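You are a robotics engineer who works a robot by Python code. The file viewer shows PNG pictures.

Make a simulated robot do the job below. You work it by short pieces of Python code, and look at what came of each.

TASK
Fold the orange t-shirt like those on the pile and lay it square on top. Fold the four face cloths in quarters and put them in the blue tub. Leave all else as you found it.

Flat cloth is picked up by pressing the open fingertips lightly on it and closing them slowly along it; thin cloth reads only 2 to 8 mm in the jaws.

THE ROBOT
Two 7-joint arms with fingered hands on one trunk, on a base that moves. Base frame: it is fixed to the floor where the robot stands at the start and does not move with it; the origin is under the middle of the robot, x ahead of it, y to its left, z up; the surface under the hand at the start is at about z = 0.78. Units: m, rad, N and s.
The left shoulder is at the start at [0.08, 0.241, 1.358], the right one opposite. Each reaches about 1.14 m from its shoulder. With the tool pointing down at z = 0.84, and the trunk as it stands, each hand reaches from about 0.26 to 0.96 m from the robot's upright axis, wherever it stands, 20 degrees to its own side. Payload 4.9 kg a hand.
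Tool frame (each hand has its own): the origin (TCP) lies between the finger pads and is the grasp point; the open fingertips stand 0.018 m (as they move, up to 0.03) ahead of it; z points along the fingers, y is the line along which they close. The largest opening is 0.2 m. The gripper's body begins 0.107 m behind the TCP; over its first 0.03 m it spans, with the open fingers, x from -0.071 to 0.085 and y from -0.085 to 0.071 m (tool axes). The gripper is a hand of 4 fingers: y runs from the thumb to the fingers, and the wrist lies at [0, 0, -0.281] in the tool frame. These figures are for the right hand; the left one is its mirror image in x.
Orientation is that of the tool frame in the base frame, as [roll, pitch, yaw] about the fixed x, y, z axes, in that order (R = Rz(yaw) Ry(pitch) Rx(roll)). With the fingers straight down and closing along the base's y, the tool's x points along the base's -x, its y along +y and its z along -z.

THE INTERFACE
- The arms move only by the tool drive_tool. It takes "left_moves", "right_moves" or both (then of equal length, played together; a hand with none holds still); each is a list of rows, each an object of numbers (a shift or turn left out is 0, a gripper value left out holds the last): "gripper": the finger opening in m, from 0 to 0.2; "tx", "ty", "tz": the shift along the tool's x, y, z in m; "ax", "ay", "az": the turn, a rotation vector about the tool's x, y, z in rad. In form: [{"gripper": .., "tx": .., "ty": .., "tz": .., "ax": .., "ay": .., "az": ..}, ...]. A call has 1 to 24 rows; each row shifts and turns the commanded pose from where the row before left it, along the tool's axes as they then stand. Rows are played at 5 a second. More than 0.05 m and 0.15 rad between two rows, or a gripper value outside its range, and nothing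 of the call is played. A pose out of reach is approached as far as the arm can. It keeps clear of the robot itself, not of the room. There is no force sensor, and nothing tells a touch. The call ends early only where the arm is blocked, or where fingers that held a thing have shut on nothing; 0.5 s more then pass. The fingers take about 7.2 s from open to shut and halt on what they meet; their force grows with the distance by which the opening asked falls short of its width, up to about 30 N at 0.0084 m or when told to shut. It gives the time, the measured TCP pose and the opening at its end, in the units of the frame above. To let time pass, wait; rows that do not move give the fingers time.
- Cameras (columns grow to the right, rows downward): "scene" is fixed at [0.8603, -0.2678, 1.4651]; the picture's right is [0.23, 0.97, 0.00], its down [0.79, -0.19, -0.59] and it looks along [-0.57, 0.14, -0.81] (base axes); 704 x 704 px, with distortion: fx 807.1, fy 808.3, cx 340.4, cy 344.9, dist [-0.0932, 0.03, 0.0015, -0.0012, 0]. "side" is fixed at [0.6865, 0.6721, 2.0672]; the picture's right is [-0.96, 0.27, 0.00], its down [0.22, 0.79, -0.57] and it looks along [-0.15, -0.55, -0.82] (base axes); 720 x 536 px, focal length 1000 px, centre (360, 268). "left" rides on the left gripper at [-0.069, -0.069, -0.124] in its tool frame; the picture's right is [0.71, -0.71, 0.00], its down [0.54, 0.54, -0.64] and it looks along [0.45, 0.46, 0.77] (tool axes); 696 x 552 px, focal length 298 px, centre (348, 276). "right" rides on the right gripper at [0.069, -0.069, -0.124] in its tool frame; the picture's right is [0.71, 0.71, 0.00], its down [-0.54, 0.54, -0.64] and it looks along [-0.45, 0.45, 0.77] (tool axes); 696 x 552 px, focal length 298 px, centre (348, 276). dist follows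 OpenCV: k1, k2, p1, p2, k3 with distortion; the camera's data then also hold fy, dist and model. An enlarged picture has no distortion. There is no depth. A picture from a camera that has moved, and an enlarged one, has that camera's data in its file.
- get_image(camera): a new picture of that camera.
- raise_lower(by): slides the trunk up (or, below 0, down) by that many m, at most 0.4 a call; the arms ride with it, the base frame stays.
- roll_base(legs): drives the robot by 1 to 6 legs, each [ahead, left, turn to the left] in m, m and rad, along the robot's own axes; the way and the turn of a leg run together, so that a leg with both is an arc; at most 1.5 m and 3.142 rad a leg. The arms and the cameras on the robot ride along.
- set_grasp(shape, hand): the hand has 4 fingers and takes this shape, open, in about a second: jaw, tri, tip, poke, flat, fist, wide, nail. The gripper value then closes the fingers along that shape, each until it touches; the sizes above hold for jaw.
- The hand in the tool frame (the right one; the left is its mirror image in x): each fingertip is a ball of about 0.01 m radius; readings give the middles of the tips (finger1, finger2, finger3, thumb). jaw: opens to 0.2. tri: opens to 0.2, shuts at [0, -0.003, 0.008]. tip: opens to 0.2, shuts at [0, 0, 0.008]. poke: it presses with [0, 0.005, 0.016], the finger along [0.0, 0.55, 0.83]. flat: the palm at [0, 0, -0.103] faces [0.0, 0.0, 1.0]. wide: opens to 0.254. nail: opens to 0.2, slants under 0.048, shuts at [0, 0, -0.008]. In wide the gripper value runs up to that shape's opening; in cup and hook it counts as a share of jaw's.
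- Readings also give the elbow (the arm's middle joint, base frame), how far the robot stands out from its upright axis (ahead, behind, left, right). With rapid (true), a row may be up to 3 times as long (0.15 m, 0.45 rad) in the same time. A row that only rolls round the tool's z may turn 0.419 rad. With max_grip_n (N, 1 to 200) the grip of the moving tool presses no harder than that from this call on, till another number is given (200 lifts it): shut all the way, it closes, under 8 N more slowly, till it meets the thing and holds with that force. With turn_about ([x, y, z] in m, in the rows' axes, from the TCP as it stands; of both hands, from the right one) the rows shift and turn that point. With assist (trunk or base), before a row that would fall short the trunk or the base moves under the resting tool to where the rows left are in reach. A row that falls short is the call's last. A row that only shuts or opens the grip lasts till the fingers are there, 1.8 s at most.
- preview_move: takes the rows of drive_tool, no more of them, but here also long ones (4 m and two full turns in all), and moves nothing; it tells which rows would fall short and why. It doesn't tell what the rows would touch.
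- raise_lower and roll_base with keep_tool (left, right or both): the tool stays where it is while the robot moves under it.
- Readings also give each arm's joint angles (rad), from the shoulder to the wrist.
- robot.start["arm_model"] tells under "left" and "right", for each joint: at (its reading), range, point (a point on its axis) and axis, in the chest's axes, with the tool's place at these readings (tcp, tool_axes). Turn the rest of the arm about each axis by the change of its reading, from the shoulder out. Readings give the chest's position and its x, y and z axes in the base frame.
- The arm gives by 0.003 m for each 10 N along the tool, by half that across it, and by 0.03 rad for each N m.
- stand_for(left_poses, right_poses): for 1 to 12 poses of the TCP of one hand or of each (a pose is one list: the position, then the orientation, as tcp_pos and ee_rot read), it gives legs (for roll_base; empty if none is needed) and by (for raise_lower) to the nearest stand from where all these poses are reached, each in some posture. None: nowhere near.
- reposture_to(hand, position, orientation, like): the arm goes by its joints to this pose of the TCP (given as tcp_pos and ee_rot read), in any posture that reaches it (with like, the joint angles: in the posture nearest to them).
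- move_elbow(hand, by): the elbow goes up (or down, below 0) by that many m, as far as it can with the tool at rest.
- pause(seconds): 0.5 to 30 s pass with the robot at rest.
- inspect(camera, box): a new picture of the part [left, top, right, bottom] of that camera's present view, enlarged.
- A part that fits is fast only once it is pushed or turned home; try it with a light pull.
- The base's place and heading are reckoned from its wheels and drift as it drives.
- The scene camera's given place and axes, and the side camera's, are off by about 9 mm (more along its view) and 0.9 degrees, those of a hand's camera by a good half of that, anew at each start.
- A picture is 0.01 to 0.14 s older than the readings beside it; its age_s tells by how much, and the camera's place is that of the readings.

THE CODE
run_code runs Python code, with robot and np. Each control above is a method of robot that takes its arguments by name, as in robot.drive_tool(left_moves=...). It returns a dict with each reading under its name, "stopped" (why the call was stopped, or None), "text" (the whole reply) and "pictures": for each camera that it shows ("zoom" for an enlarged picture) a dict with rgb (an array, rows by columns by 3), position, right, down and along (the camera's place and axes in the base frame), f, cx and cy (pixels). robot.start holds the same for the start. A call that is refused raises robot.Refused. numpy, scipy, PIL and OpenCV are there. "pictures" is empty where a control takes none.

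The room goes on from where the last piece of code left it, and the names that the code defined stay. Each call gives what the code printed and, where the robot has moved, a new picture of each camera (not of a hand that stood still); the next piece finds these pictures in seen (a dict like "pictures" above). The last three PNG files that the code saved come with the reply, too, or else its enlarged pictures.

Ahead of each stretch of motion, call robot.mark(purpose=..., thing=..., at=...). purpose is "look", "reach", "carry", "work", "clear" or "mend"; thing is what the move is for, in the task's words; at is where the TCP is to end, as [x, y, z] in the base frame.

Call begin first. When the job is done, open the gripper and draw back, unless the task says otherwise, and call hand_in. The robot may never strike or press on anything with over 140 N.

Request:
begin()

```text
The code runs in /workdir/runs/start0.
clock: 0.0
left_tcp_pos: [0.4954, 0.0423, 0.939]
left_ee_rot: [-3.142, -0.002, 3.142]
left_grip_width: 0.1999
left_shape: jaw
left_fingertips: [[-0.1098, 0.0003, 0.008], [0.0006, 0.1105, 0.0075], [0.1104, 0.0001, 0.0073], [0.0, -0.1106, 0.0081]]
left_joint angles: [-1.508, 1.293, 1.751, 2.162, -1.241, -1.581, 0.894]
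left_elbow: [0.147, -0.184, 1.229]
right_tcp_pos: [0.5661, -0.3733, 0.9896]
right_ee_rot: [3.14, -0.002, 3.141]
right_grip_width: 0.1999
right_shape: jaw
right_fingertips: [[0.1087, -0.0004, 0.0084], [0.0003, 0.1088, 0.0077], [-0.1085, 0.0002, 0.0083], [-0.0004, -0.1105, 0.0074]]
right_joint angles: [1.26, 1.382, -1.653, 2.075, 1.367, -1.59, -0.75]
right_elbow: [0.253, -0.646, 1.271]
trunk travel left (down, up): [-0.376, 0.464]
robot x, y, heading: [0.0017, -0.0002, -0.003]
stands out: [0.69, 0.3, 0.32, 0.73]
chest position: [0.0021, -0.0021, 1.3591]
chest axes: [[1.0, 0.0, -0.0016], [0.0, 1.0, 0.0015], [0.0016, -0.0015, 1.0]]
at 0 s; pictures: scene, right, left, side
```

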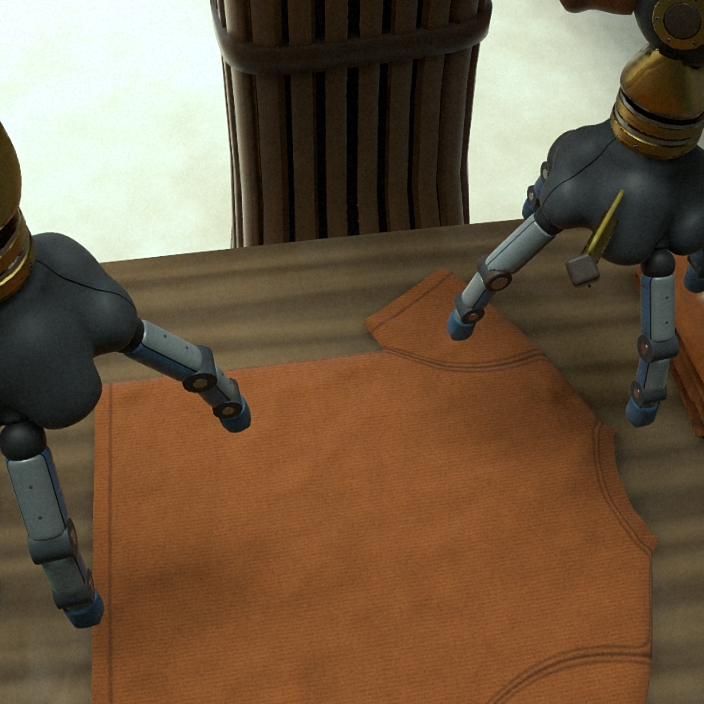

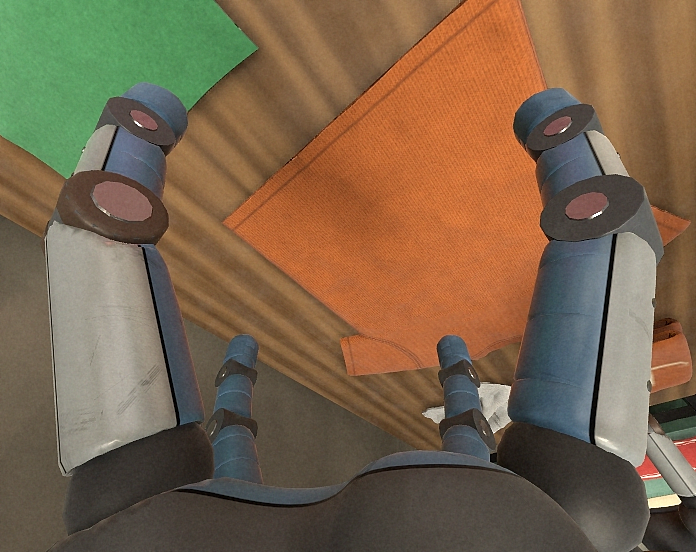

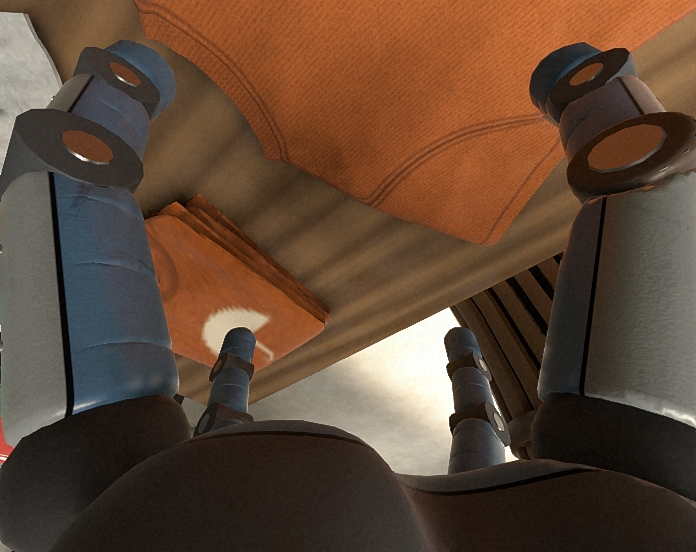

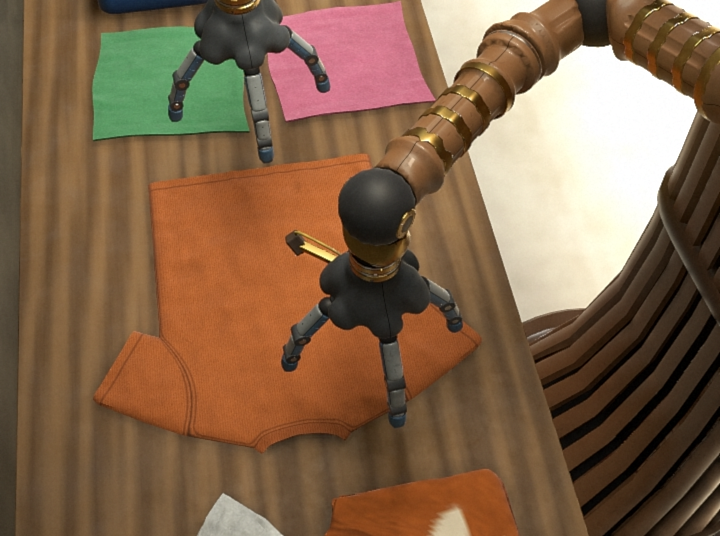

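```python
import numpy as np, cv2, json
from PIL import Image
S=robot.start
print(S.keys())
for k,v in S['pictures'].items():
    print(k,{a:(b if a!='rgb' else b.shape) for a,b in v.items()})
print(json.dumps(S['arm_model'],default=str))
print(S['text'])
import os; print(os.listdir('.'))
```

```text
dict_keys(['stopped', 'text', 'clock', 'left_tcp_pos', 'left_ee_rot', 'left_grip_width', 'left_shape', 'left_fingertips', 'left_joint angles', 'left_elbow', 'right_tcp_pos', 'right_ee_rot', 'right_grip_width', 'right_shape', 'right_fingertips', 'right_joint angles', 'right_elbow', 'trunk travel left (down, up)', 'robot x, y, heading', 'stands out', 'chest position', 'chest axes', 'pictures', 'arm_model'])
scene {'position': array([ 0.8603, -0.2678,  1.4651]), 'right': array([0.2349, 0.972 , 0.    ]), 'down': array([ 0.7872, -0.1902, -0.5867]), 'along': array([-0.5703,  0.1378, -0.8098]), 'f': 807.1, 'cx': 340.4, 'cy': 344.9, 'fy': 808.3, 'dist': array([-0.0932,  0.03  ,  0.0015, -0.0012,  0.    ]), 'model': 'radial', 'age_s': 0.091, 'rgb': (704, 704, 3)}
right {'position': array([ 0.4967, -0.443 ,  1.1123]), 'right': array([-0.7062,  0.708 ,  0.0016]), 'down': array([0.5436, 0.5409, 0.6417]), 'along': array([ 0.4535,  0.4541, -0.7669]), 'f': 297.5, 'cx': 348.0, 'cy': 276.0, 'age_s': 0.099, 'rgb': (552, 696, 3)}
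left {'position': array([ 0.5644, -0.028 ,  1.0636]), 'right': array([-0.7083, -0.7059,  0.0013]), 'down': array([-0.5398,  0.5428,  0.6434]), 'along': array([-0.4549,  0.455 , -0.7655]), 'f': 297.5, 'cx': 348.0, 'cy': 276.0, 'age_s': 0.111, 'rgb': (552, 696, 3)}
side {'position': array([0.6865, 0.6721, 2.0672]), 'right': array([-0.9634,  0.2682,  0.    ]), 'down': array([ 0.2208,  0.7929, -0.5679]), 'along': array([-0.1523, -0.5471, -0.8231]), 'f': 1000.2, 'cx': 360.0, 'cy': 268.0, 'age_s': 0.125, 'rgb': (536, 720, 3)}
{"left": {"at": [-1.50884, 1.29329, 1.74987, 2.16159, -1.24058, -1.58162, 0.89378], "range": [[-1.8675, 1.8675], [-1.15192, 2.16421], [-2.56563, 2.56563], [0.03491, 2.56563], [-2.86234, 2.86234], [-2.00713, 2.00713], [-3.00197, 3.00197]], "point": [[0.0777, 0.2432, 0.1092], [0.0779, 0.243, -0.0011], [0.0859, 0.1142, -0.0377], [0.1453, -0.1819, -0.13], [0.2729, -0.1297, -0.1419], [0.4918, 0.046, -0.1389], [0.492, 0.0458, -0.2089]], "axis": [[-0.0016, 0.0015, 1.0], [-0.9981, -0.062, -0.0015], [-0.06, 0.9603, 0.2724], [0.193, -0.2566, 0.9471], [-0.7799, -0.6258, -0.0107], [0.6258, -0.7799, 0.0035], [-0.002, 0.0028, 1.0]], "slides": [false, false, false, false, false, false, false], "tcp": [0.4924, 0.0452, -0.4196], "tool_axes": [[-1.0, 0.0009, -0.002], [0.0009, 1.0, -0.0028], [0.002, -0.0028, -1.0]]}, "right": {"at": [1.26013, 1.383, -1.65352, 2.07467, 1.36659, -1.59052, -0.74979], "range": [[-1.8675, 1.8675], [-1.15192, 2.16421], [-2.56563, 2.56563], [0.03491, 2.56563], [-2.86234, 2.86234], [-2.00713, 2.00713], [-3.00197, 3.00197]], "point": [[0.0777, -0.2387, 0.1099], [0.0779, -0.2389, -0.0004], [0.1182, -0.3644, -0.0252], [0.2514, -0.6441, -0.0864], [0.3712, -0.575, -0.0921], [0.5626, -0.3697, -0.0868], [0.5627, -0.3699, -0.1568]], "axis": [[0.0016, -0.0015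, -1.0], [-0.9521, -0.3057, -0.001], [0.3006, -0.9357, -0.1848], [0.134, -0.1504, 0.9795], [0.6818, 0.7313, 0.019], [0.7314, -0.6819, 0.0023], [0.0012, -0.002, -1.0]], "slides": [false, false, false, false, false, false, false], "tcp": [0.5629, -0.3703, -0.3675], "tool_axes": [[-1.0, 0.0006, -0.0012], [0.0006, 1.0, -0.002], [0.0012, -0.002, -1.0]]}}
clock: 0.0
left_tcp_pos: [0.4954, 0.0423, 0.939]
left_ee_rot: [-3.142, -0.002, 3.142]
left_grip_width: 0.1999
left_shape: jaw
left_fingertips: [[-0.1098, 0.0003, 0.008], [0.0006, 0.1105, 0.0075], [0.1104, 0.0001, 0.0073], [0.0, -0.1106, 0.0081]]
left_joint angles: [-1.508, 1.293, 1.751, 2.162, -1.241, -1.581, 0.894]
left_elbow: [0.147, -0.184, 1.229]
right_tcp_pos: [0.5661, -0.3733, 0.9896]
right_ee_rot: [3.14, -0.002, 3.141]
right_grip_width: 0.1999
right_shape: jaw
right_fingertips: [[0.1087, -0.0004, 0.0084], [0.0003, 0.1088, 0.0077], [-0.1085, 0.0002, 0.0083], [-0.0004, -0.1105, 0.0074]]
right_joint angles: [1.26, 1.382, -1.653, 2.075, 1.367, -1.59, -0.75]
right_elbow: [0.253, -0.646, 1.271]
trunk travel left (down, up): [-0.376, 0.464]
robot x, y, heading: [0.0017, -0.0002, -0.003]
stands out: [0.69, 0.3, 0.32, 0.73]
chest position: [0.0021, -0.0021, 1.3591]
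chest axes: [[1.0, 0.0, -0.0016], [0.0, 1.0, 0.0015], [0.0016, -0.0015, 1.0]]
['now.json', '.link', '.new', '.mark', '.shown', 'printed.txt', 'pics']
at 0 s; pictures: none, as the robot has not moved
```

```python
from scipy.spatial.transform import Rotation as Rot
def proj(c,P):
    P=np.asarray(P,float); d=P-c['position']
    z=d@c['along']; x=(d@c['right'])/z; y=(d@c['down'])/z
    if c.get('dist') is not None:
        k1,k2,p1,p2,k3=c['dist']; r2=x*x+y*y
        r2c=np.minimum(r2,1.0)
        f=1+k1*r2c+k2*r2c**2+k3*r2c**3
        x,y=x*f+2*p1*x*y+p2*(r2+2*x*x), y*f+p1*(r2+2*y*y)+2*p2*x*y
    u=c['cx']+c['f']*x; v=c['cy']+c.get('fy',c['f'])*y
    return np.stack([np.where(z>0,u,-1e4),np.where(z>0,v,-1e4)],-1)
def ray(c,uv):
    u,v=uv
    if c.get('dist') is not None:
        K=np.array([[c['f'],0,c['cx']],[0,c.get('fy',c['f']),c['cy']],[0,0,1]])
        x,y=cv2.undistortPoints(np.array([[[u,v]]],float),K,np.array(c['dist']))[0,0]
    else:
        x=(u-c['cx'])/c['f']; y=(v-c['cy'])/c.get('fy',c['f'])
    d=c['along']+x*c['right']+y*c['down']; return d/np.linalg.norm(d)
def unproj(c,uv,z=0.78):
    d=ray(c,uv); t=(z-c['position'][2])/d[2]; return c['position']+t*d
def tri(obs):
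    A=np.zeros((3,3)); b=np.zeros(3)
    for c,uv in obs:
        d=ray(c,uv); M=np.eye(3)-np.outer(d,d); A+=M; b+=M@c['position']
    p=np.linalg.solve(A,b)
    return p,[np.round(proj(c,p)-uv,1) for c,uv in obs]
def top(c,xr=(0.2,1.1),yr=(-1.0,0.8),z=0.78,s=600,grid=0.1):
    # picture: up = +x, left = +y
    H=int((xr[1]-xr[0])*s); W=int((yr[1]-yr[0])*s)
    X=xr[1]-(np.arange(H)+.5)/s; Y=yr[1]-(np.arange(W)+.5)/s
    XX,YY=np.meshgrid(X,Y,indexing='ij')
    uv=proj(c,np.stack([XX,YY,np.full_like(XX,z)],-1)).astype(np.float32)
    im=cv2.remap(np.ascontiguousarray(c['rgb']),uv[...,0],uv[...,1],cv2.INTER_CUBIC)
    if grid:
        ov=im.copy()
        for x in np.arange(np.ceil(xr[0]/grid)*grid,xr[1],grid):
            r=int((xr[1]-x)*s); cv2.line(ov,(0,r),(W,r),(255,255,255),1); cv2.putText(im,'%.2f'%x,(2,r-2),0,0.4,(255,255,0),1); cv2.putText(ov,'%.2f'%x,(2,r-2),0,0.4,(255,255,0),1)
        for y in np.arange(np.ceil(yr[0]/grid)*grid,yr[1],grid):
            q=int((yr[1]-y)*s); cv2.line(ov,(q,0),(q,H),(255,255,255),1); cv2.putText(im,'%.2f'%y,(q+2,12),0,0.4,(255,255,0),1); cv2.putText(ov,'%.2f'%y,(q+2,12),0,0.4,(255,255,0),1)
        im=cv2.addWeighted(im,0.7,ov,0.3,0)
    return im
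def save(im,n): Image.fromarray(im).save(n)
P0=S['pictures']
save(np.vstack([top(P0['scene']),top(P0['side'])]),'a.png')
save(np.vstack([top(P0['left']),top(P0['right'])]),'b.png')
```

```text
at 0 s; pictures: a.png, b.png
```

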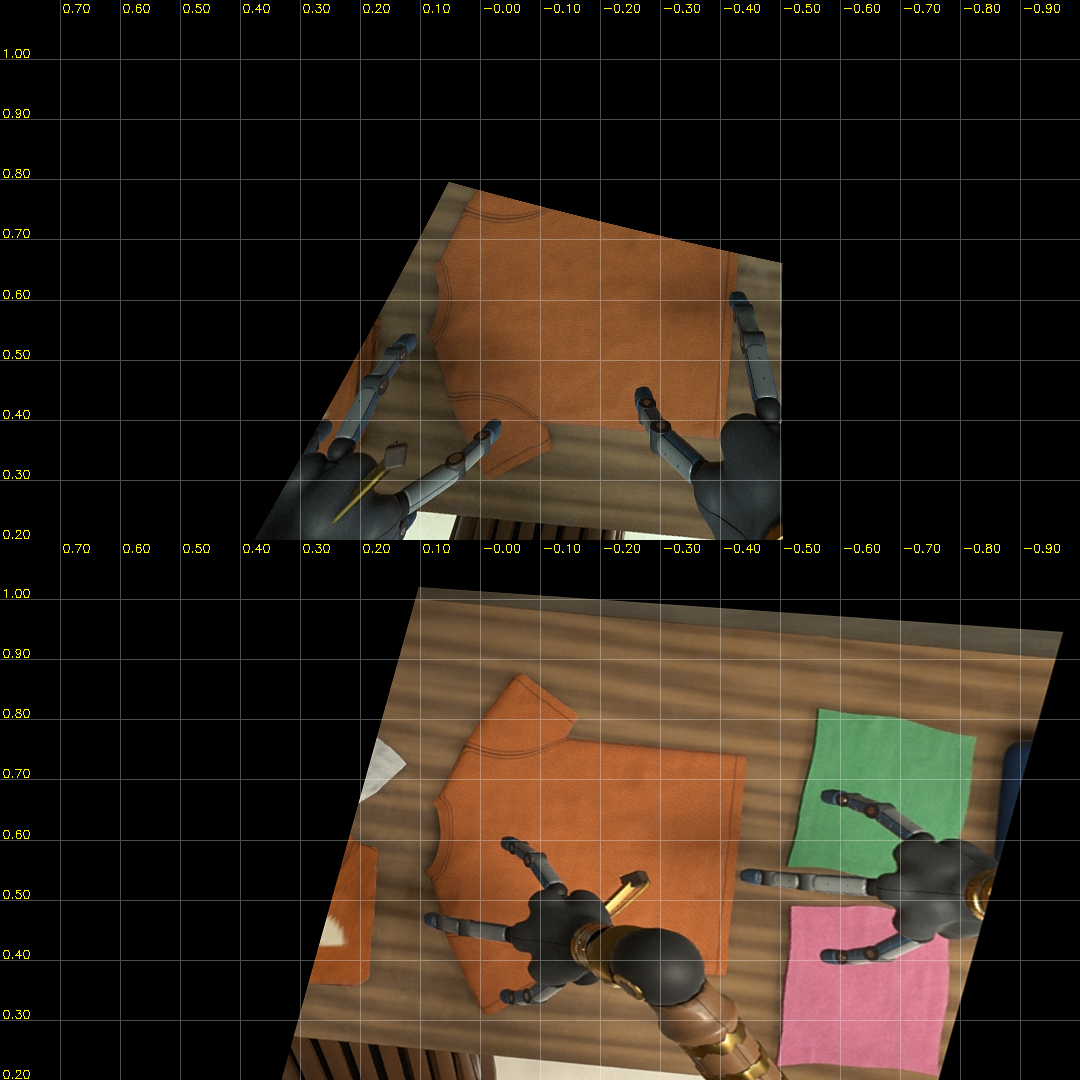

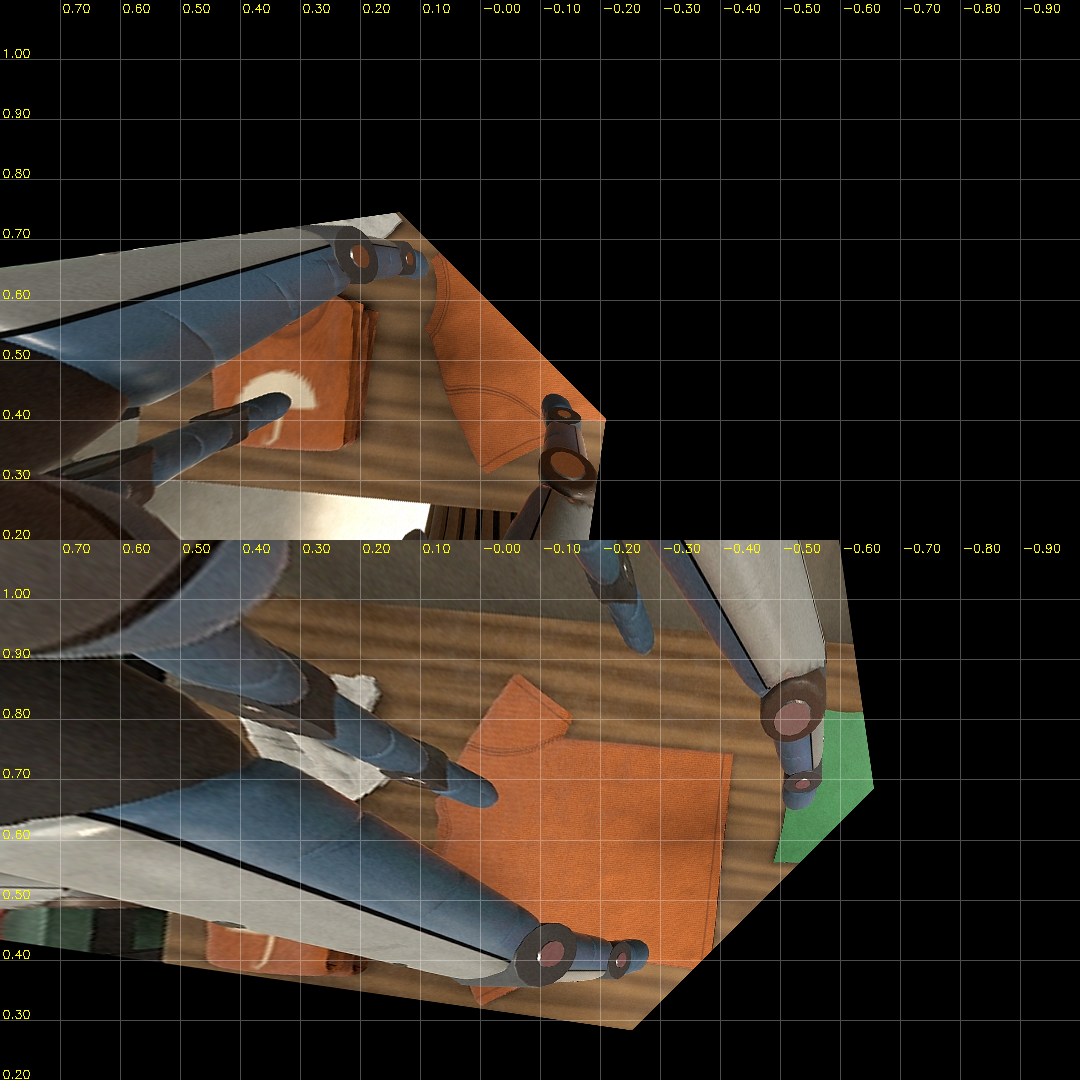

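```python
a=robot.inspect(camera='left',box=[120,170,380,410]); print(a['pictures'].keys(), a['pictures']['zoom']['rgb'].shape)
b=robot.inspect(camera='right',box=[540,290,696,530])
c=robot.inspect(camera='side',box=[180,380,600,536])
```

```text
dict_keys(['zoom']) (552, 696, 3)
at 0 s; pictures: 002_zoom.png, 003_zoom.png, 004_zoom.png
```

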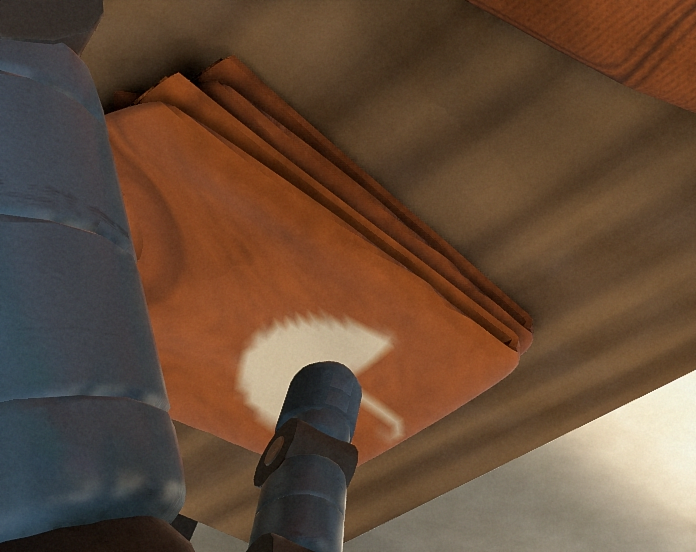

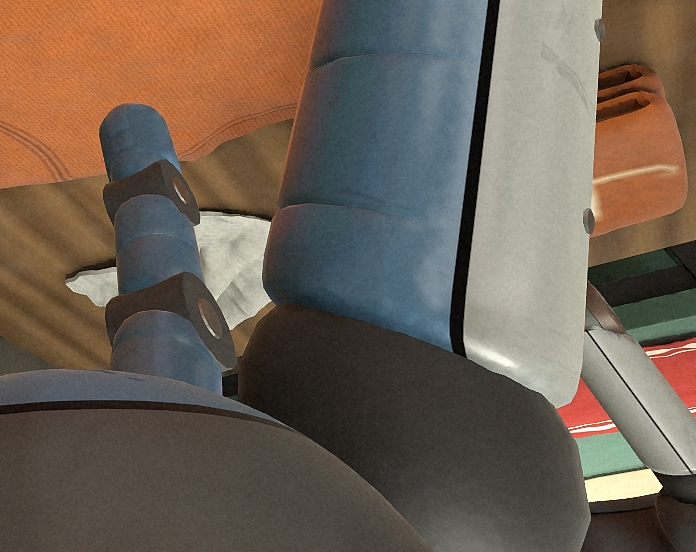

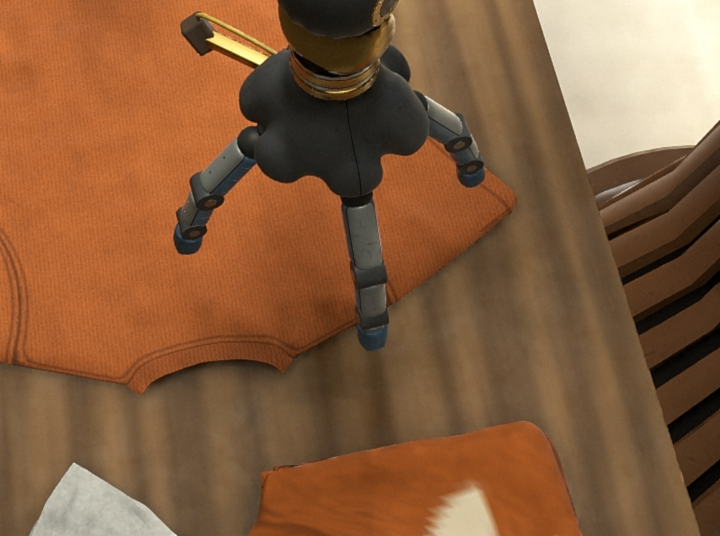

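```python
from scipy.optimize import least_squares
np.set_printoptions(precision=4,suppress=True,linewidth=160)
AM=S['arm_model']
def fk(h,q):
    m=AM[h]; R=np.eye(3); t=np.zeros(3); pts=[]
    for i in range(7):
        a=np.array(m['axis'][i]); a=a/np.linalg.norm(a); p=np.array(m['point'][i])
        pts.append(R@p+t)
        Ri=Rot.from_rotvec(a*(q[i]-m['at'][i])).as_matrix()
        t=R@(p-Ri@p)+t; R=R@Ri
    return R@np.array(m['tcp'])+t, R@np.array(m['tool_axes']).T, np.array(pts)
LAST=dict(S)
def chest():
    return np.array(LAST['chest position']), np.array(LAST['chest axes']).T
def fkw(h,q,ch=None):
    c,A=ch or chest(); p,R,pts=fk(h,q); return A@p+c, A@R, pts@A.T+c
def ik(h,p,R,q0,w=0.01,ch=None):
    rg=np.array(AM[h]['range'])
    def f(q):
        pp,RR,_=fkw(h,q,ch)
        return np.r_[(pp-p)*10,Rot.from_matrix(RR@R.T).as_rotvec()*3,w*(q-np.array(q0))]
    r=least_squares(f,np.clip(q0,rg[:,0]+1e-3,rg[:,1]-1e-3),bounds=(rg[:,0],rg[:,1]))
    return r.x,np.linalg.norm(r.fun[:3])/10,np.linalg.norm(r.fun[3:6])/3
RD=np.diag([-1.,1.,-1.])
def ori(yaw=0,lean=0,lean_dir=0):
    # fingers down, tool y = base y turned by yaw (deg); the fingers then point 'lean' deg toward the heading lean_dir
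    a=np.radians(lean_dir); ax=np.array([np.sin(a),-np.cos(a),0])
    return Rot.from_rotvec(ax*np.radians(lean)).as_matrix()@Rot.from_euler('z',yaw,degrees=True).as_matrix()@RD
def rpy(R): return Rot.from_matrix(R).as_euler('xyz').tolist()
def meas(h,r=None):
    r=r or LAST
    return np.array(r[h+'_tcp_pos']),Rot.from_euler('xyz',r[h+'_ee_rot']).as_matrix()
qn=np.array([1.26,1.382,-1.653,2.075,1.367,-1.59,-0.75])
print(fkw('left',qn)); print(fkw('right',qn))
print(ori(0,30,0)[:,2])
help(robot.drive_tool); help(robot.reposture_to); help(robot.set_grasp); help(robot.preview_move)
print([a for a in dir(robot) if not a.startswith('_')])
```

```text
(array([0.5645, 0.3711, 0.9901]), array([[ 1.    , -0.0001, -0.0001],
       [-0.0001, -1.    , -0.0011],
       [-0.0001,  0.0011, -1.    ]]), array([[0.08  , 0.2409, 1.4685],
       [0.08  , 0.241 , 1.3582],
       [0.1203, 0.3664, 1.333 ],
       [0.2535, 0.6459, 1.2709],
       [0.3732, 0.5768, 1.2652],
       [0.5645, 0.3715, 1.2708],
       [0.5645, 0.3713, 1.2008]]))
(array([ 0.5644, -0.3711,  0.9901]), array([[-1.    ,  0.    , -0.0001],
       [ 0.    ,  1.    ,  0.0013],
       [ 0.0001,  0.0013, -1.    ]]), array([[ 0.08  , -0.241 ,  1.4685],
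       [ 0.08  , -0.241 ,  1.3582],
       [ 0.1203, -0.3664,  1.333 ],
       [ 0.2534, -0.646 ,  1.2709],
       [ 0.3732, -0.5768,  1.2652],
       [ 0.5645, -0.3715,  1.2708],
       [ 0.5645, -0.3714,  1.2008]]))
[ 0.5    0.    -0.866]
Help on function call in module __main__:

call(**given)

Help on function call in module __main__:

call(**given)

Help on function call in module __main__:

call(**given)

Help on function call in module __main__:

call(**given)

['Refused', 'start']
at 0 s; pictures: none, as the robot has not moved
```

```python
CMD={h:meas(h) for h in ('left','right')}
CMD['left']=(CMD['left'][0],ori(0)); CMD['right']=(CMD['right'][0],ori(0))
def upd(r):
    global LAST
    LAST={**LAST,**r}
    return r
def show(r=None):
    r=r or LAST
    print('t',r.get('clock'),'stopped',r.get('stopped'))
    for h in ('left','right'):
        p,R=meas(h,r); cp,cR=CMD[h]
        print(h,p,'err',np.round((p-cp)*1000,1),'rot',np.round(np.degrees(Rot.from_matrix(R@cR.T).as_rotvec()),1),'grip',r[h+'_grip_width'],'q',r[h+'_joint angles'])
pL=np.array([0.44,0.14,1.06]); RL=ori(-90)
q,e1,e2=ik('left',pL,RL,np.array([1.0,1.2,-1.5,2.2,1.3,-1.5,0.8])); print(q,e1,e2,fkw('left',q)[2][3])
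robot.mark(purpose='look',thing='the pile of folded t-shirts',at=pL.tolist())
try:
    r=upd(robot.reposture_to(hand='left',position=pL.tolist(),orientation=rpy(RL),like=q.tolist()))
    CMD['left']=(pL,RL); print(r['text'])
except robot.Refused as e: print('refused',e)
```

```text
[ 0.8602  1.3492 -1.5185  2.4409  1.4659 -1.7729  1.5644] 3.248784929101298e-06 1.275314821238096e-05 [0.3963 0.545  1.262 ]
clock: 12.9
left_tcp_pos: [0.4406, 0.1401, 1.0599]
left_ee_rot: [-3.142, 0.002, 1.573]
left_grip_width: 0.1999
left_shape: jaw
left_fingertips: [[-0.1098, 0.0003, 0.008], [0.0006, 0.1105, 0.0075], [0.1104, 0.0001, 0.0073], [0.0, -0.1106, 0.0081]]
left_joint angles: [0.862, 1.323, -1.508, 2.447, 1.456, -1.798, 1.564]
left_elbow: [0.394, 0.544, 1.251]
right_tcp_pos: [0.5663, -0.3725, 0.9897]
right_ee_rot: [3.14, -0.004, 3.141]
right_grip_width: 0.1999
right_shape: jaw
right_fingertips: [[0.1087, -0.0004, 0.0084], [0.0003, 0.1088, 0.0077], [-0.1085, 0.0002, 0.0083], [-0.0004, -0.1105, 0.0074]]
right_joint angles: [1.262, 1.382, -1.653, 2.073, 1.368, -1.59, -0.752]
right_elbow: [0.253, -0.646, 1.271]
trunk travel left (down, up): [-0.376, 0.464]
robot x, y, heading: [0.0017, -0.0002, -0.003]
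stands out: [0.69, 0.3, 0.63, 0.73]
chest position: [0.0025, -0.0005, 1.3591]
chest axes: [[1.0, 0.0, -0.0019], [0.0, 1.0, 0.0004], [0.0019, -0.0004, 1.0]]
at 13 s; pictures: scene, left, side
```

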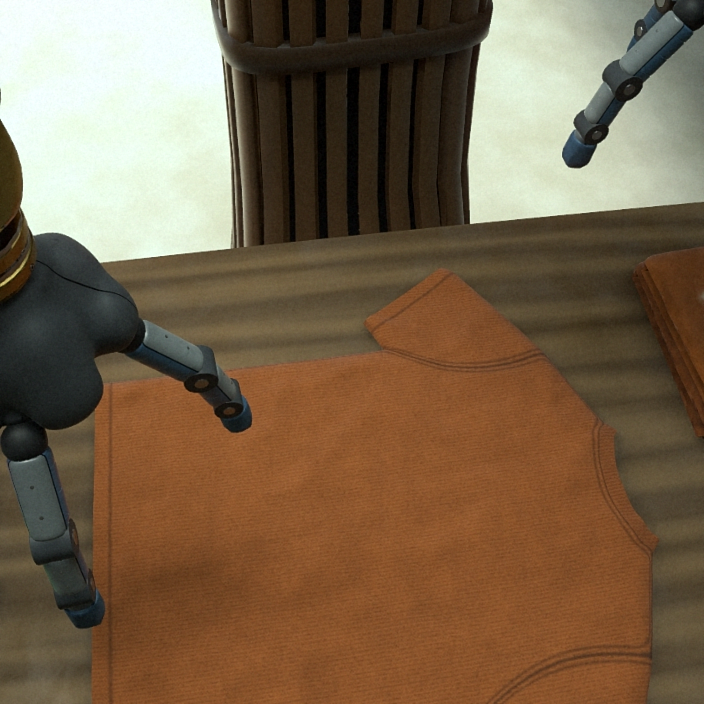

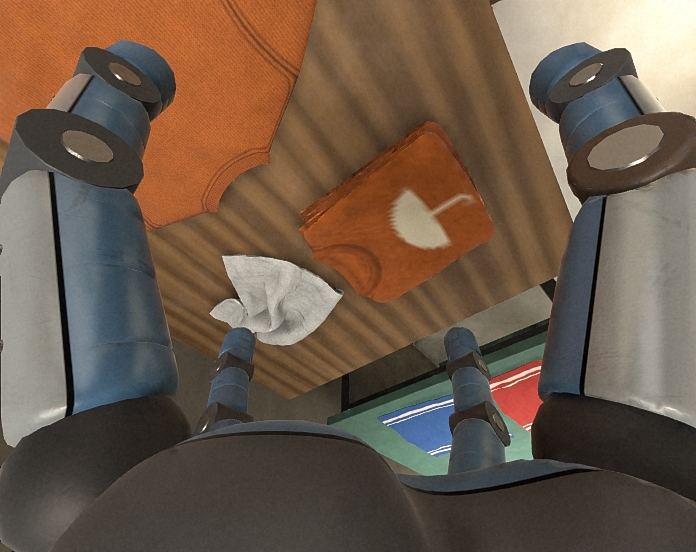

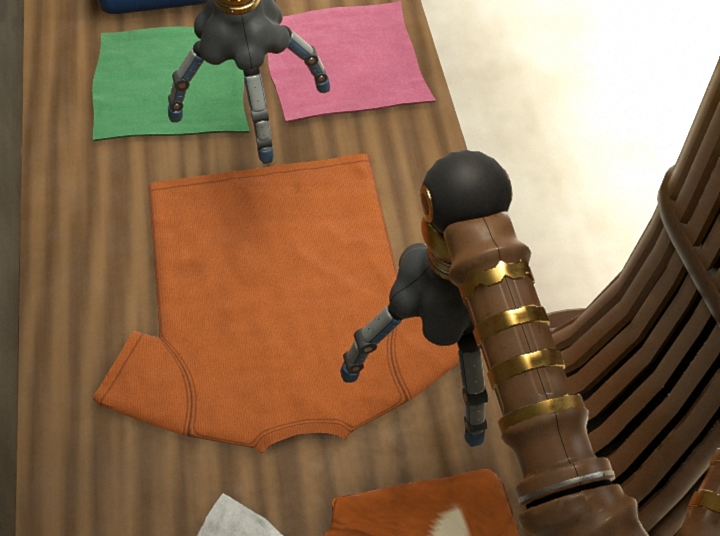

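```python
P1=dict(seen)
z1=robot.inspect(camera='left',box=[270,110,520,310])['pictures']['zoom']
z2=robot.inspect(camera='left',box=[195,235,355,362])['pictures']['zoom']
z3=robot.inspect(camera='left',box=[300,270,570,485])['pictures']['zoom']
```

```text
at 13 s; pictures: 007_zoom.png, 008_zoom.png, 009_zoom.png
```

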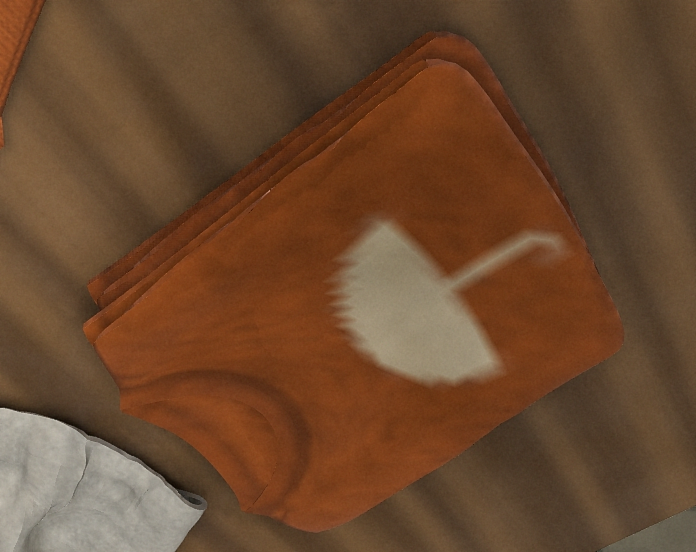

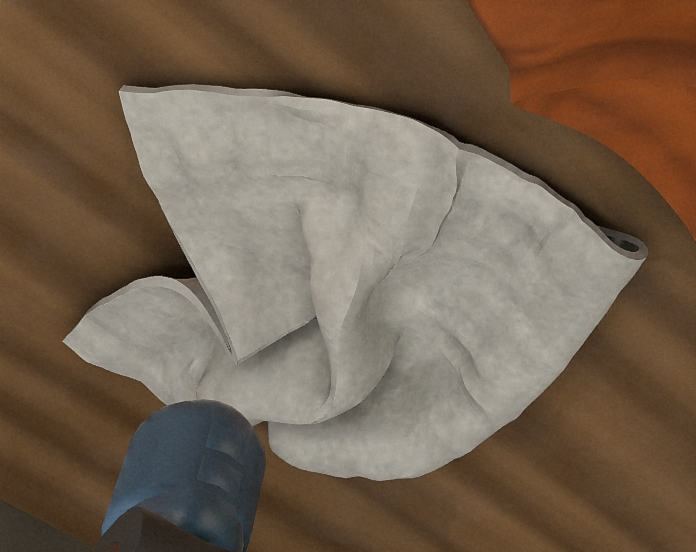

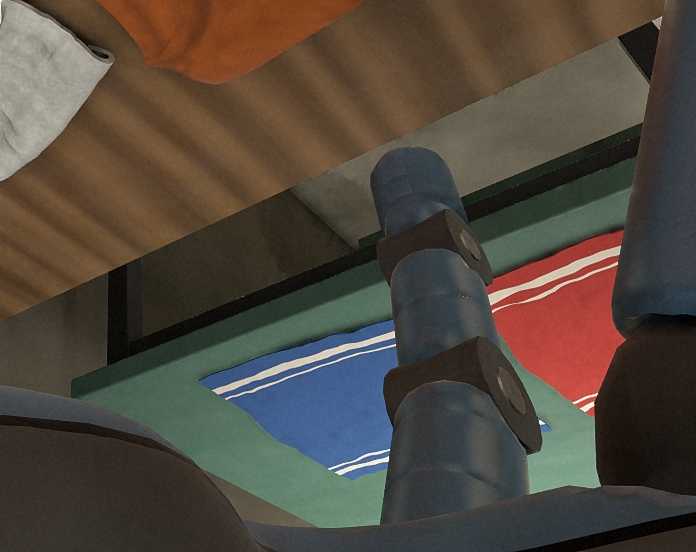

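```python
save(top(P1['left'],xr=(0.1,1.2),yr=(-0.3,1.4),s=600),'a.png')
# heights by triangulation
za=a['pictures']['zoom']; zc=c['pictures']['zoom']; zb=b['pictures']['zoom']
print('umbrella tip',tri([(z1,(382,217)),(za,(397,342)),(zc,(480,485))]))
print('umbrella tip LL',tri([(z1,(382,217)),(za,(397,342))]))
print('hook',tri([(z1,(556,236)),(za,(402,428))]))
print('collar near',tri([(P1['left'],(270,163)),(P0['left'],(266,157))]))
print('collar near',tri([(P1['left'],(270,163)),(P0['left'],(266,157)),(P1['scene'],(614,430)),(P1['side'],(346,438))]))
print('collar far',tri([(P1['left'],(217,211)),(P1['scene'],(657,546)),(P1['side'],(262,452))]))
print('sleeve tip',tri([(P0['left'],(492,246)),(P1['scene'],(443,268)),(P0['side'],(481,343))]))
print('hem far',tri([(P0['right'],(222,222)),(P0['side'],(149,184))]))
print('hem near',tri([(P0['scene'],(97,384)),(P0['side'],(367,154))]))
```

```text
umbrella tip (array([0.4316, 0.2389, 0.8123]), [array([-0.7,  0.3]), array([3.3, 2. ]), array([-1.9,  1.5])])
umbrella tip LL (array([0.4322, 0.2408, 0.8096]), [array([-0.1,  1.6]), array([ 1.3, -0.4])])
hook (array([0.3786, 0.3121, 0.8036]), [array([-0.2,  2.1]), array([ 1.5, -0.6])])
collar near (array([0.5511, 0.096 , 0.7679]), [array([0.2, 0.8]), array([ 1.1, -0.3])])
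collar near (array([0.5459, 0.0906, 0.7807]), [array([-2.8, -1.5]), array([6.2, 4.2]), array([5.8, 2.6]), array([-0.7,  0.6])])
collar far (array([0.6621, 0.0781, 0.7767]), [array([-1.2, -1.3]), array([2.2, 0.1]), array([0.3, 0.4])])
sleeve tip (array([ 0.3055, -0.0095,  0.7764]), [array([ 2.1, -0.1]), array([4.2, 4.5]), array([ 2.4, -2.4])])
hem far (array([ 0.7367, -0.4248,  0.7937]), [array([-3.4,  1.2]), array([2.1, 1.4])])
hem near (array([ 0.3745, -0.4015,  0.7879]), [array([1. , 1.1]), array([ 0.5, -0.8])])
at 13 s; pictures: a.png
```

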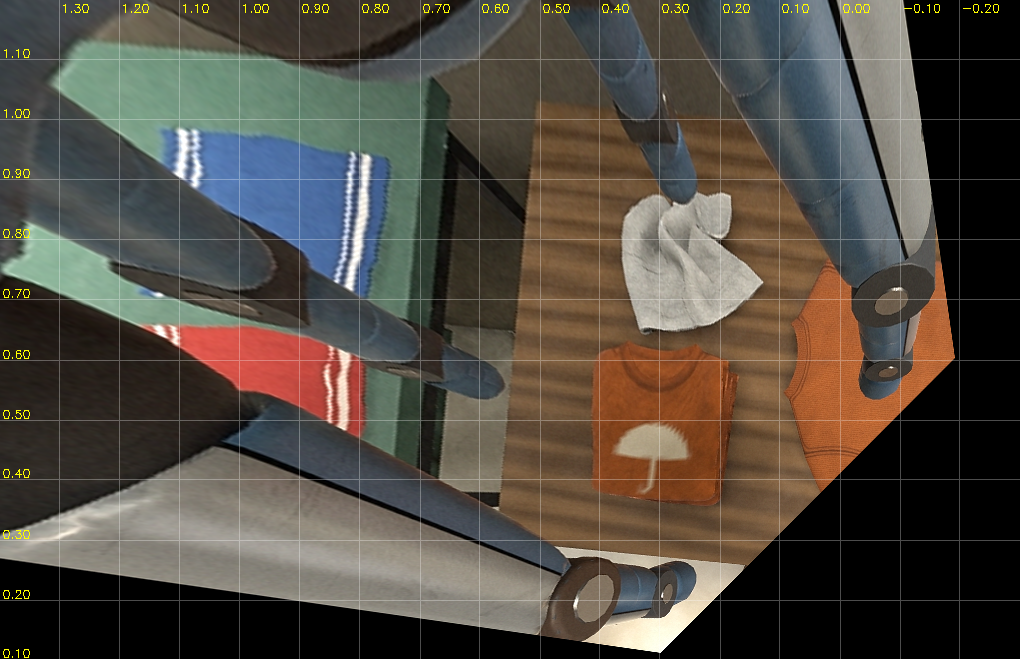

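```python
def tipsw(h,r):
    p,R=meas(h,r); return np.array(r[h+'_fingertips'])@R.T+p
R0=dict(S); R1=dict(LAST)
def crop(c,uv,half=24,k=5):
    M=np.array([[1/k,0,uv[0]-half],[0,1/k,uv[1]-half]])
    return cv2.warpAffine(np.ascontiguousarray(c['rgb']),M,(2*half*k,2*half*k),flags=cv2.INTER_CUBIC|cv2.WARP_INVERSE_MAP)
TI=[];ims=[]
for nm,PP,r,hs in (('0',P0,R0,('left','right')),('1',P1,R1,('left',))):
    for cam in ('scene','side'):
        for h in hs:
            for i,t in enumerate(tipsw(h,r)):
                cc=PP[cam]; uv=proj(cc,t); H,W=cc['rgb'].shape[:2]
                if 5<uv[0]<W-5 and 5<uv[1]<H-5:
                    im=crop(cc,uv,30,3); im=np.clip(im*1.5,0,255).astype(np.uint8)
                    rad=0.01*cc['f']/((t-cc['position'])@cc['along'])*3
                    cv2.circle(im,(90,90),int(rad),(255,255,0),1); cv2.putText(im,f'{len(TI)} {cam} {h}{i}',(2,12),0,0.45,(255,255,255),1)
                    TI.append((cam,t,uv)); ims.append(im)
while len(ims)%5: ims.append(np.zeros_like(ims[0]))
save(np.vstack([np.hstack(ims[i:i+5]) for i in range(0,len(ims),5)]),'a.png')
```

```text
at 13 s; pictures: a.png
```

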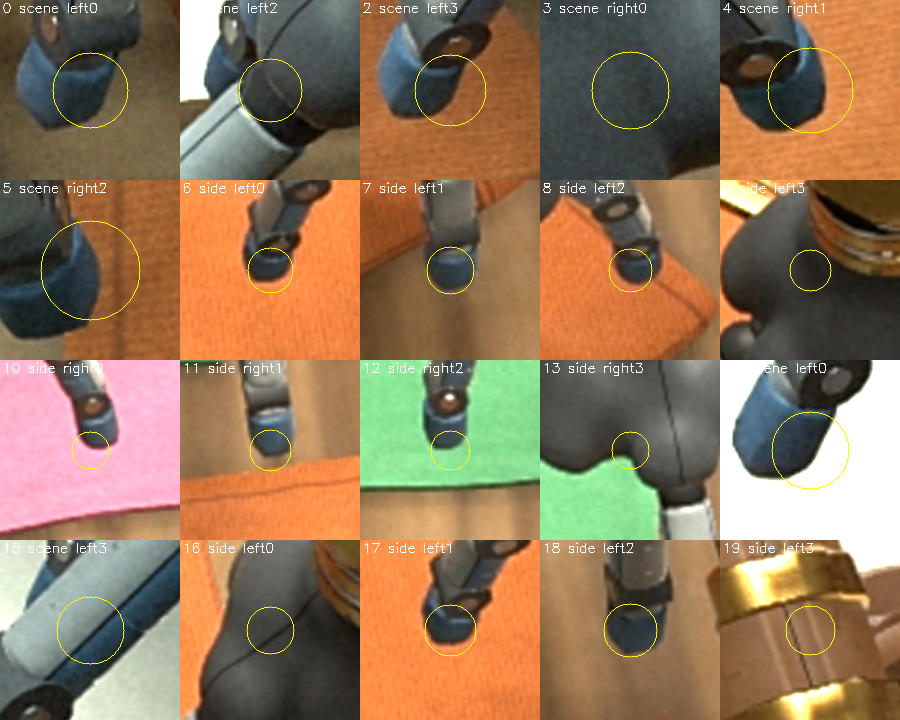

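```python
off={0:(-11,.7),2:(-11.5,-3),4:(-10,-.5),5:(-14,5),14:(-12,-3),6:(-.3,-3.3),7:(.7,-1.2),8:(3,-2.7),10:(2.7,-6.7),11:(.7,-4.7),12:(-1.3,-7),17:(-.3,-3.3),18:(1.3,-.7)}
TIPOBS=[(TI[i][0],TI[i][1],TI[i][2]+np.array(o)) for i,o in off.items()]
views={'scene':P1['scene'],'side0':P0['side'],'side1':P1['side'],'left0':P0['left'],'left1':P1['left'],'right0':P0['right']}
def patch(c,x,y,z,half,s=1000):
    return top(c,(x-half,x+half),(y-half,y+half),z,s,0)
feats={'collarN':(0.546,0.088,['scene','side1','left0','left1']),'collarF':(0.662,0.078,['scene','side1','left0','left1']),
'slvN_top':(0.308,-0.012,['scene','side0','left0']),'slvN_bot':(0.36,-0.115,['scene']),
'shoN':(0.437,0.055,['scene','side1','left0','left1']),'shoF':(0.745,0.025,['scene','side1','left1','right0']),
'hemN':(0.375,-0.40,['scene','side1']),'hemF':(0.737,-0.43,['side1','right0']),'slvF_top':(0.872,-0.065,['side1','right0']),'slvF_bot':(0.80,-0.155,['side1','right0']),
'rag':(0.725,0.13,['side1','left1']),'green':(0.56,-0.50,['side1','right0'])}
rows=[]
for k,(x,y,vs) in feats.items():
    if len(vs)<2: continue
    ims=[]
    for v in vs:
        im=patch(views[v],x,y,0.78,0.04,1500); cv2.putText(im,k+' '+v,(1,10),0,0.33,(255,255,255),1); ims.append(im)
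    while len(ims)<4: ims.append(np.zeros_like(ims[0]))
    rows.append(np.hstack([cv2.resize(i,(120,120)) for i in ims]))
while len(rows)%2: rows.append(np.zeros_like(rows[0]))
n=len(rows)//2
save(np.hstack([np.vstack(rows[:n]),np.vstack(rows[n:])]),'a.png')
```

```text
at 13 s; pictures: a.png
```

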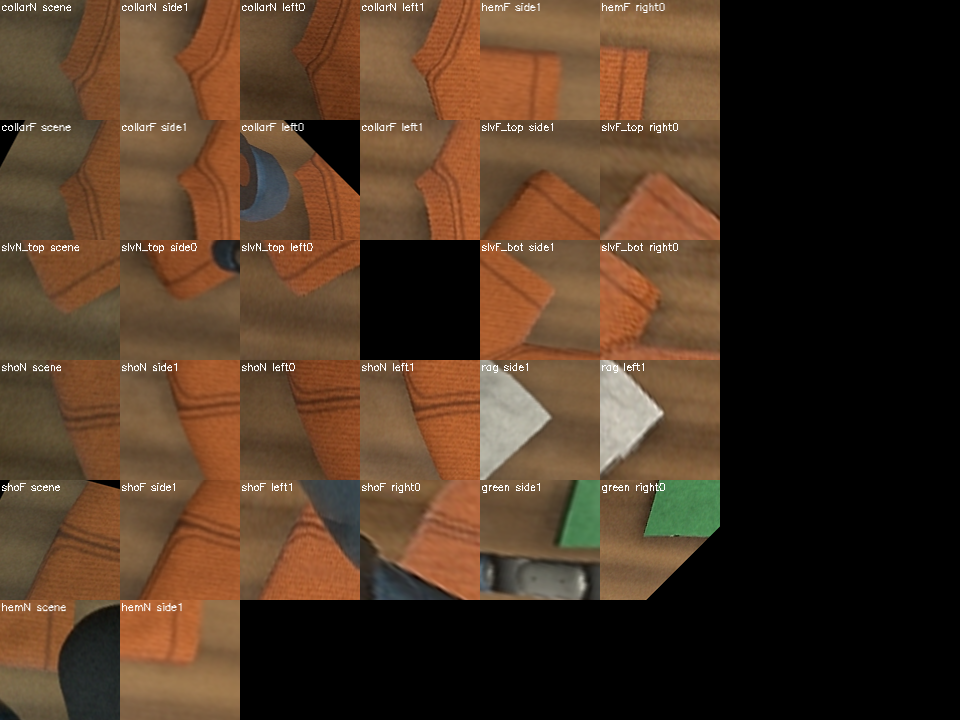

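```python
ims=[];HT=[]
for h in ('left','right'):
    for i,t in enumerate(tipsw(h,R0)):
        cc=P0[h]; uv=proj(cc,t); im=crop(cc,uv,55,2); im=np.clip(im*1.4,0,255).astype(np.uint8)
        # outline of the ball
        d=t-cc['position']; D=np.linalg.norm(d); d/=D; e1=np.cross(d,[0,0,1.]); e1/=np.linalg.norm(e1); e2=np.cross(d,e1)
        th=np.linspace(0,2*np.pi,40); ring=proj(cc,t+0.01*(np.outer(np.cos(th),e1)+np.outer(np.sin(th),e2)))
        cv2.polylines(im,[((ring-uv+55)*2).astype(np.int32)],True,(255,255,0),1)
        cv2.putText(im,f'{h}{i}',(2,12),0,0.45,(255,255,255),1); ims.append(im); HT.append((h,t,uv)); print(h,i,uv)
save(np.vstack([np.hstack(ims[:4]),np.hstack(ims[4:])]),'a.png')
```

```text
left 0 [144.2818  97.5931]
left 1 [239.4535 346.2504]
left 2 [455.1665 345.8085]
left 3 [548.1175  94.2392]
right 0 [548.0111  99.0528]
right 1 [456.3891 346.8825]
right 2 [241.331  346.2163]
right 3 [141.8065  97.6092]
at 13 s; pictures: a.png
```

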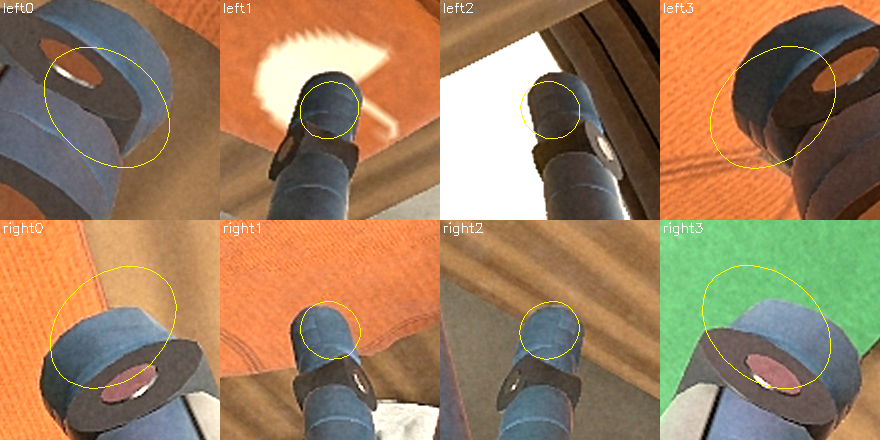

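```python
pk={'collarN':{'scene':(63,69),'side1':(56,59),'left0':(55,51),'left1':(53,61)},
'collarF':{'scene':(60,69),'side1':(59,57),'left0':(55,52),'left1':(57,63)},
'slvN_top':{'scene':(65,73),'side0':(61,61),'left0':(60,55)},
'shoN':{'scene':(65,63),'side1':(58,51),'left0':(58,45),'left1':(54,53)},
'shoF':{'scene':(57,54),'side1':(62,42),'right0':(67,35)},
'hemN':{'scene':(47,70),'side1':(56,61)},'hemF':{'side1':(57,53),'right0':(28,48)},
'slvF_top':{'side1':(65,50),'right0':(55,52)},'slvF_bot':{'side1':(74,52),'right0':(61,57)},'green':{'side1':(78,66),'right0':(44,57)}}
OBS=[] # (feature, camera name, raw camera, uv)
for k,d in pk.items():
    x,y,_=feats[k]
    for v,(u,w) in d.items():
        P=np.array([x+0.04-w/1500,y+0.04-u/1500,0.78]); OBS.append((k,v.rstrip('01'),views[v],proj(views[v],P)))
HOFF={0:((-3,-24),6),1:((1.5,-5),1.5),2:((3,-5),1.5),3:((10,-22),6),4:((-5,18),6),5:((-5,1.5),1.5),6:((1.5,2),1.5),7:((8,16),6)}
KNOWN=[(cam,P0[cam],t,uv,1.3) for cam,t,uv in TIPOBS]+[(HT[i][0],P0[HT[i][0]],HT[i][1],HT[i][2]+np.array(o),s) for i,(o,s) in HOFF.items()]
CN=['scene','side','left','right']; CAL={n:np.zeros(6) for n in CN}
def fix(c,name,cal=None):
    d=(cal or CAL)[name]; A=np.stack([c['right'],c['down'],c['along']],1)
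    A2=A@Rot.from_rotvec(d[3:]).as_matrix(); o=dict(c)
    o['position']=c['position']+A@d[:3]; o['right'],o['down'],o['along']=A2.T; return o
def bundle(zprior=(0.782,0.01)):
    global CAL
    fk_=sorted(set(o[0] for o in OBS))
    x0=np.r_[np.concatenate([CAL[n] for n in CN]),zprior[0],np.concatenate([unproj(*[(o[2],o[3]) for o in OBS if o[0]==k][0])[:2] for k in fk_])]
    def f(x):
        cal={n:x[6*i:6*i+6] for i,n in enumerate(CN)}; z=x[24]; r=[]
        for k,n,cc,uv in OBS:
            j=fk_.index(k); r+=list((proj(fix(cc,n,cal),[x[25+2*j],x[26+2*j],z])-uv)/1.0)
        for n,cc,t,uv,s in KNOWN: r+=list((proj(fix(cc,n,cal),t)-uv)/s)
        for n in CN:
            sp,sr=(0.007,0.011) if n in('scene','side') else (0.004,0.007)
            r+=list(cal[n][:3]/sp)+list(cal[n][3:]/sr)
        r.append((z-zprior[0])/zprior[1]); return np.array(r)
    s=least_squares(f,x0,loss='soft_l1',x_scale=0.01); x=s.x
    CAL={n:x[6*i:6*i+6] for i,n in enumerate(CN)}
    cov=np.linalg.inv(s.jac.T@s.jac)
    print('z',x[24],'+-',cov[24,24]**.5,'rms',np.sqrt(np.mean(s.fun**2)))
    for n in CN: print(n,np.round(CAL[n][:3]*1000,1),np.round(np.degrees(CAL[n][3:]),2))
    return {k:x[25+2*j:27+2*j] for j,k in enumerate(fk_)},s
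F,s=bundle(); print(F); print(np.round(s.fun,1))
```

```text
z 0.7844832924162662 +- 0.0014783254522447772 rms 0.803270839179227
scene [-0.8 -5.3  4.3] [-0.6   0.92  0.16]
side [-2.7 -3.4 17.3] [-0.38  0.07 -0.3 ]
left [-1.2  4.6  3.4] [-0.01 -0.1   0.01]
right [-1.  -5.3 -5.7] [-0.75  0.46 -0.21]
{'collarF': array([0.6631, 0.0846]), 'collarN': array([0.5489, 0.0948]), 'green': array([ 0.5592, -0.4908]), 'hemF': array([ 0.7411, -0.4093]), 'hemN': array([ 0.3782, -0.3774]), 'shoF': array([0.7551, 0.0326]), 'shoN': array([0.4457, 0.061 ]), 'slvF_bot': array([ 0.8019, -0.1521]), 'slvF_top': array([ 0.8747, -0.0578]), 'slvN_top': array([ 0.3123, -0.0063])}
[ 1.4 -0.2 -1.2 -0.7  0.4  0.3 -0.2 -0.2 -0.3 -0.2 -0.  -0.3  0.1 -0.3  1.1  1.2 -0.4  0.2  0.1 -0.2 -0.4  0.2  1.3  0.1 -0.2 -0.7 -0.4  0.4 -0.4 -1.1 -0.8
  0.4 -0.1  0.7  3.5  0.7 -0.5  0.7  2.1  1.7  0.1  0.2 -0.1 -0.1 -0.1  0.1  0.  -0.4  0.6 -0.1 -0.5  1.1  0.3  0.7 -0.3 -0.1 -0.2 -2.3  0.   0.4 -1.9  0.5
  0.7 -1.1  0.8 -0.  -0.2  0.1 -0.  -0.5 -1.  -0.1 -1.3 -0.2 -0.5 -1.2  0.2 -0.2  0.6  0.9  0.5  0.1  0.1  1.1 -0.7 -0.3  0.7 -0.3  0.   0.6 -0.6  0.   0.2
 -0.1  0.1 -0.6  0.  -0.1 -0.1 -0.8  0.6 -0.9  1.5  0.2 -0.4 -0.5  2.5 -0.6  0.1 -0.5 -0.3  1.2  0.8 -0.  -0.3  0.  -0.3 -1.3 -1.4 -1.9  1.1 -0.5  0.2]
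at 13 s; pictures: none, as the robot has not moved
```

```python
ZT=0.783
def cam(n,src=None): return fix((src or seen)[n],n)
for nm,(u1,u2) in {'umb':((382,217),(397,342)),'hook':((556,236),(402,428))}.items():
    print(nm,tri([(fix(z1,'left'),u1),(fix(za,'left'),u2)]))
print(tri([(fix(z1,'left'),(382,217)),(fix(za,'left'),(397,342)),(fix(zc,'side'),(480,485))]))
A=top(cam('side',P1),(0.25,0.95),(-0.5,0.45),ZT,1000,0.05); B=top(cam('scene',P1),(0.25,0.95),(-0.5,0.45),ZT,1000,0.05)
save(A,'a.png'); save(B,'b.png')
save(top(fix(z1,'left'),(0.3,0.68),(0.1,0.48),0.815,2000,0.05),'c.png')
```

```text
umb (array([0.435 , 0.2379, 0.8195]), [array([-0.1, -2. ]), array([-1.6,  0.6])])
hook (array([0.383 , 0.3075, 0.8132]), [array([ 0. , -1.4]), array([-1. ,  0.4])])
(array([0.4339, 0.2399, 0.8174]), [array([ 3.8, -2.7]), array([-1.2,  0.4]), array([-2.4, -0.4])])
at 13 s; pictures: a.png, b.png, c.png
```

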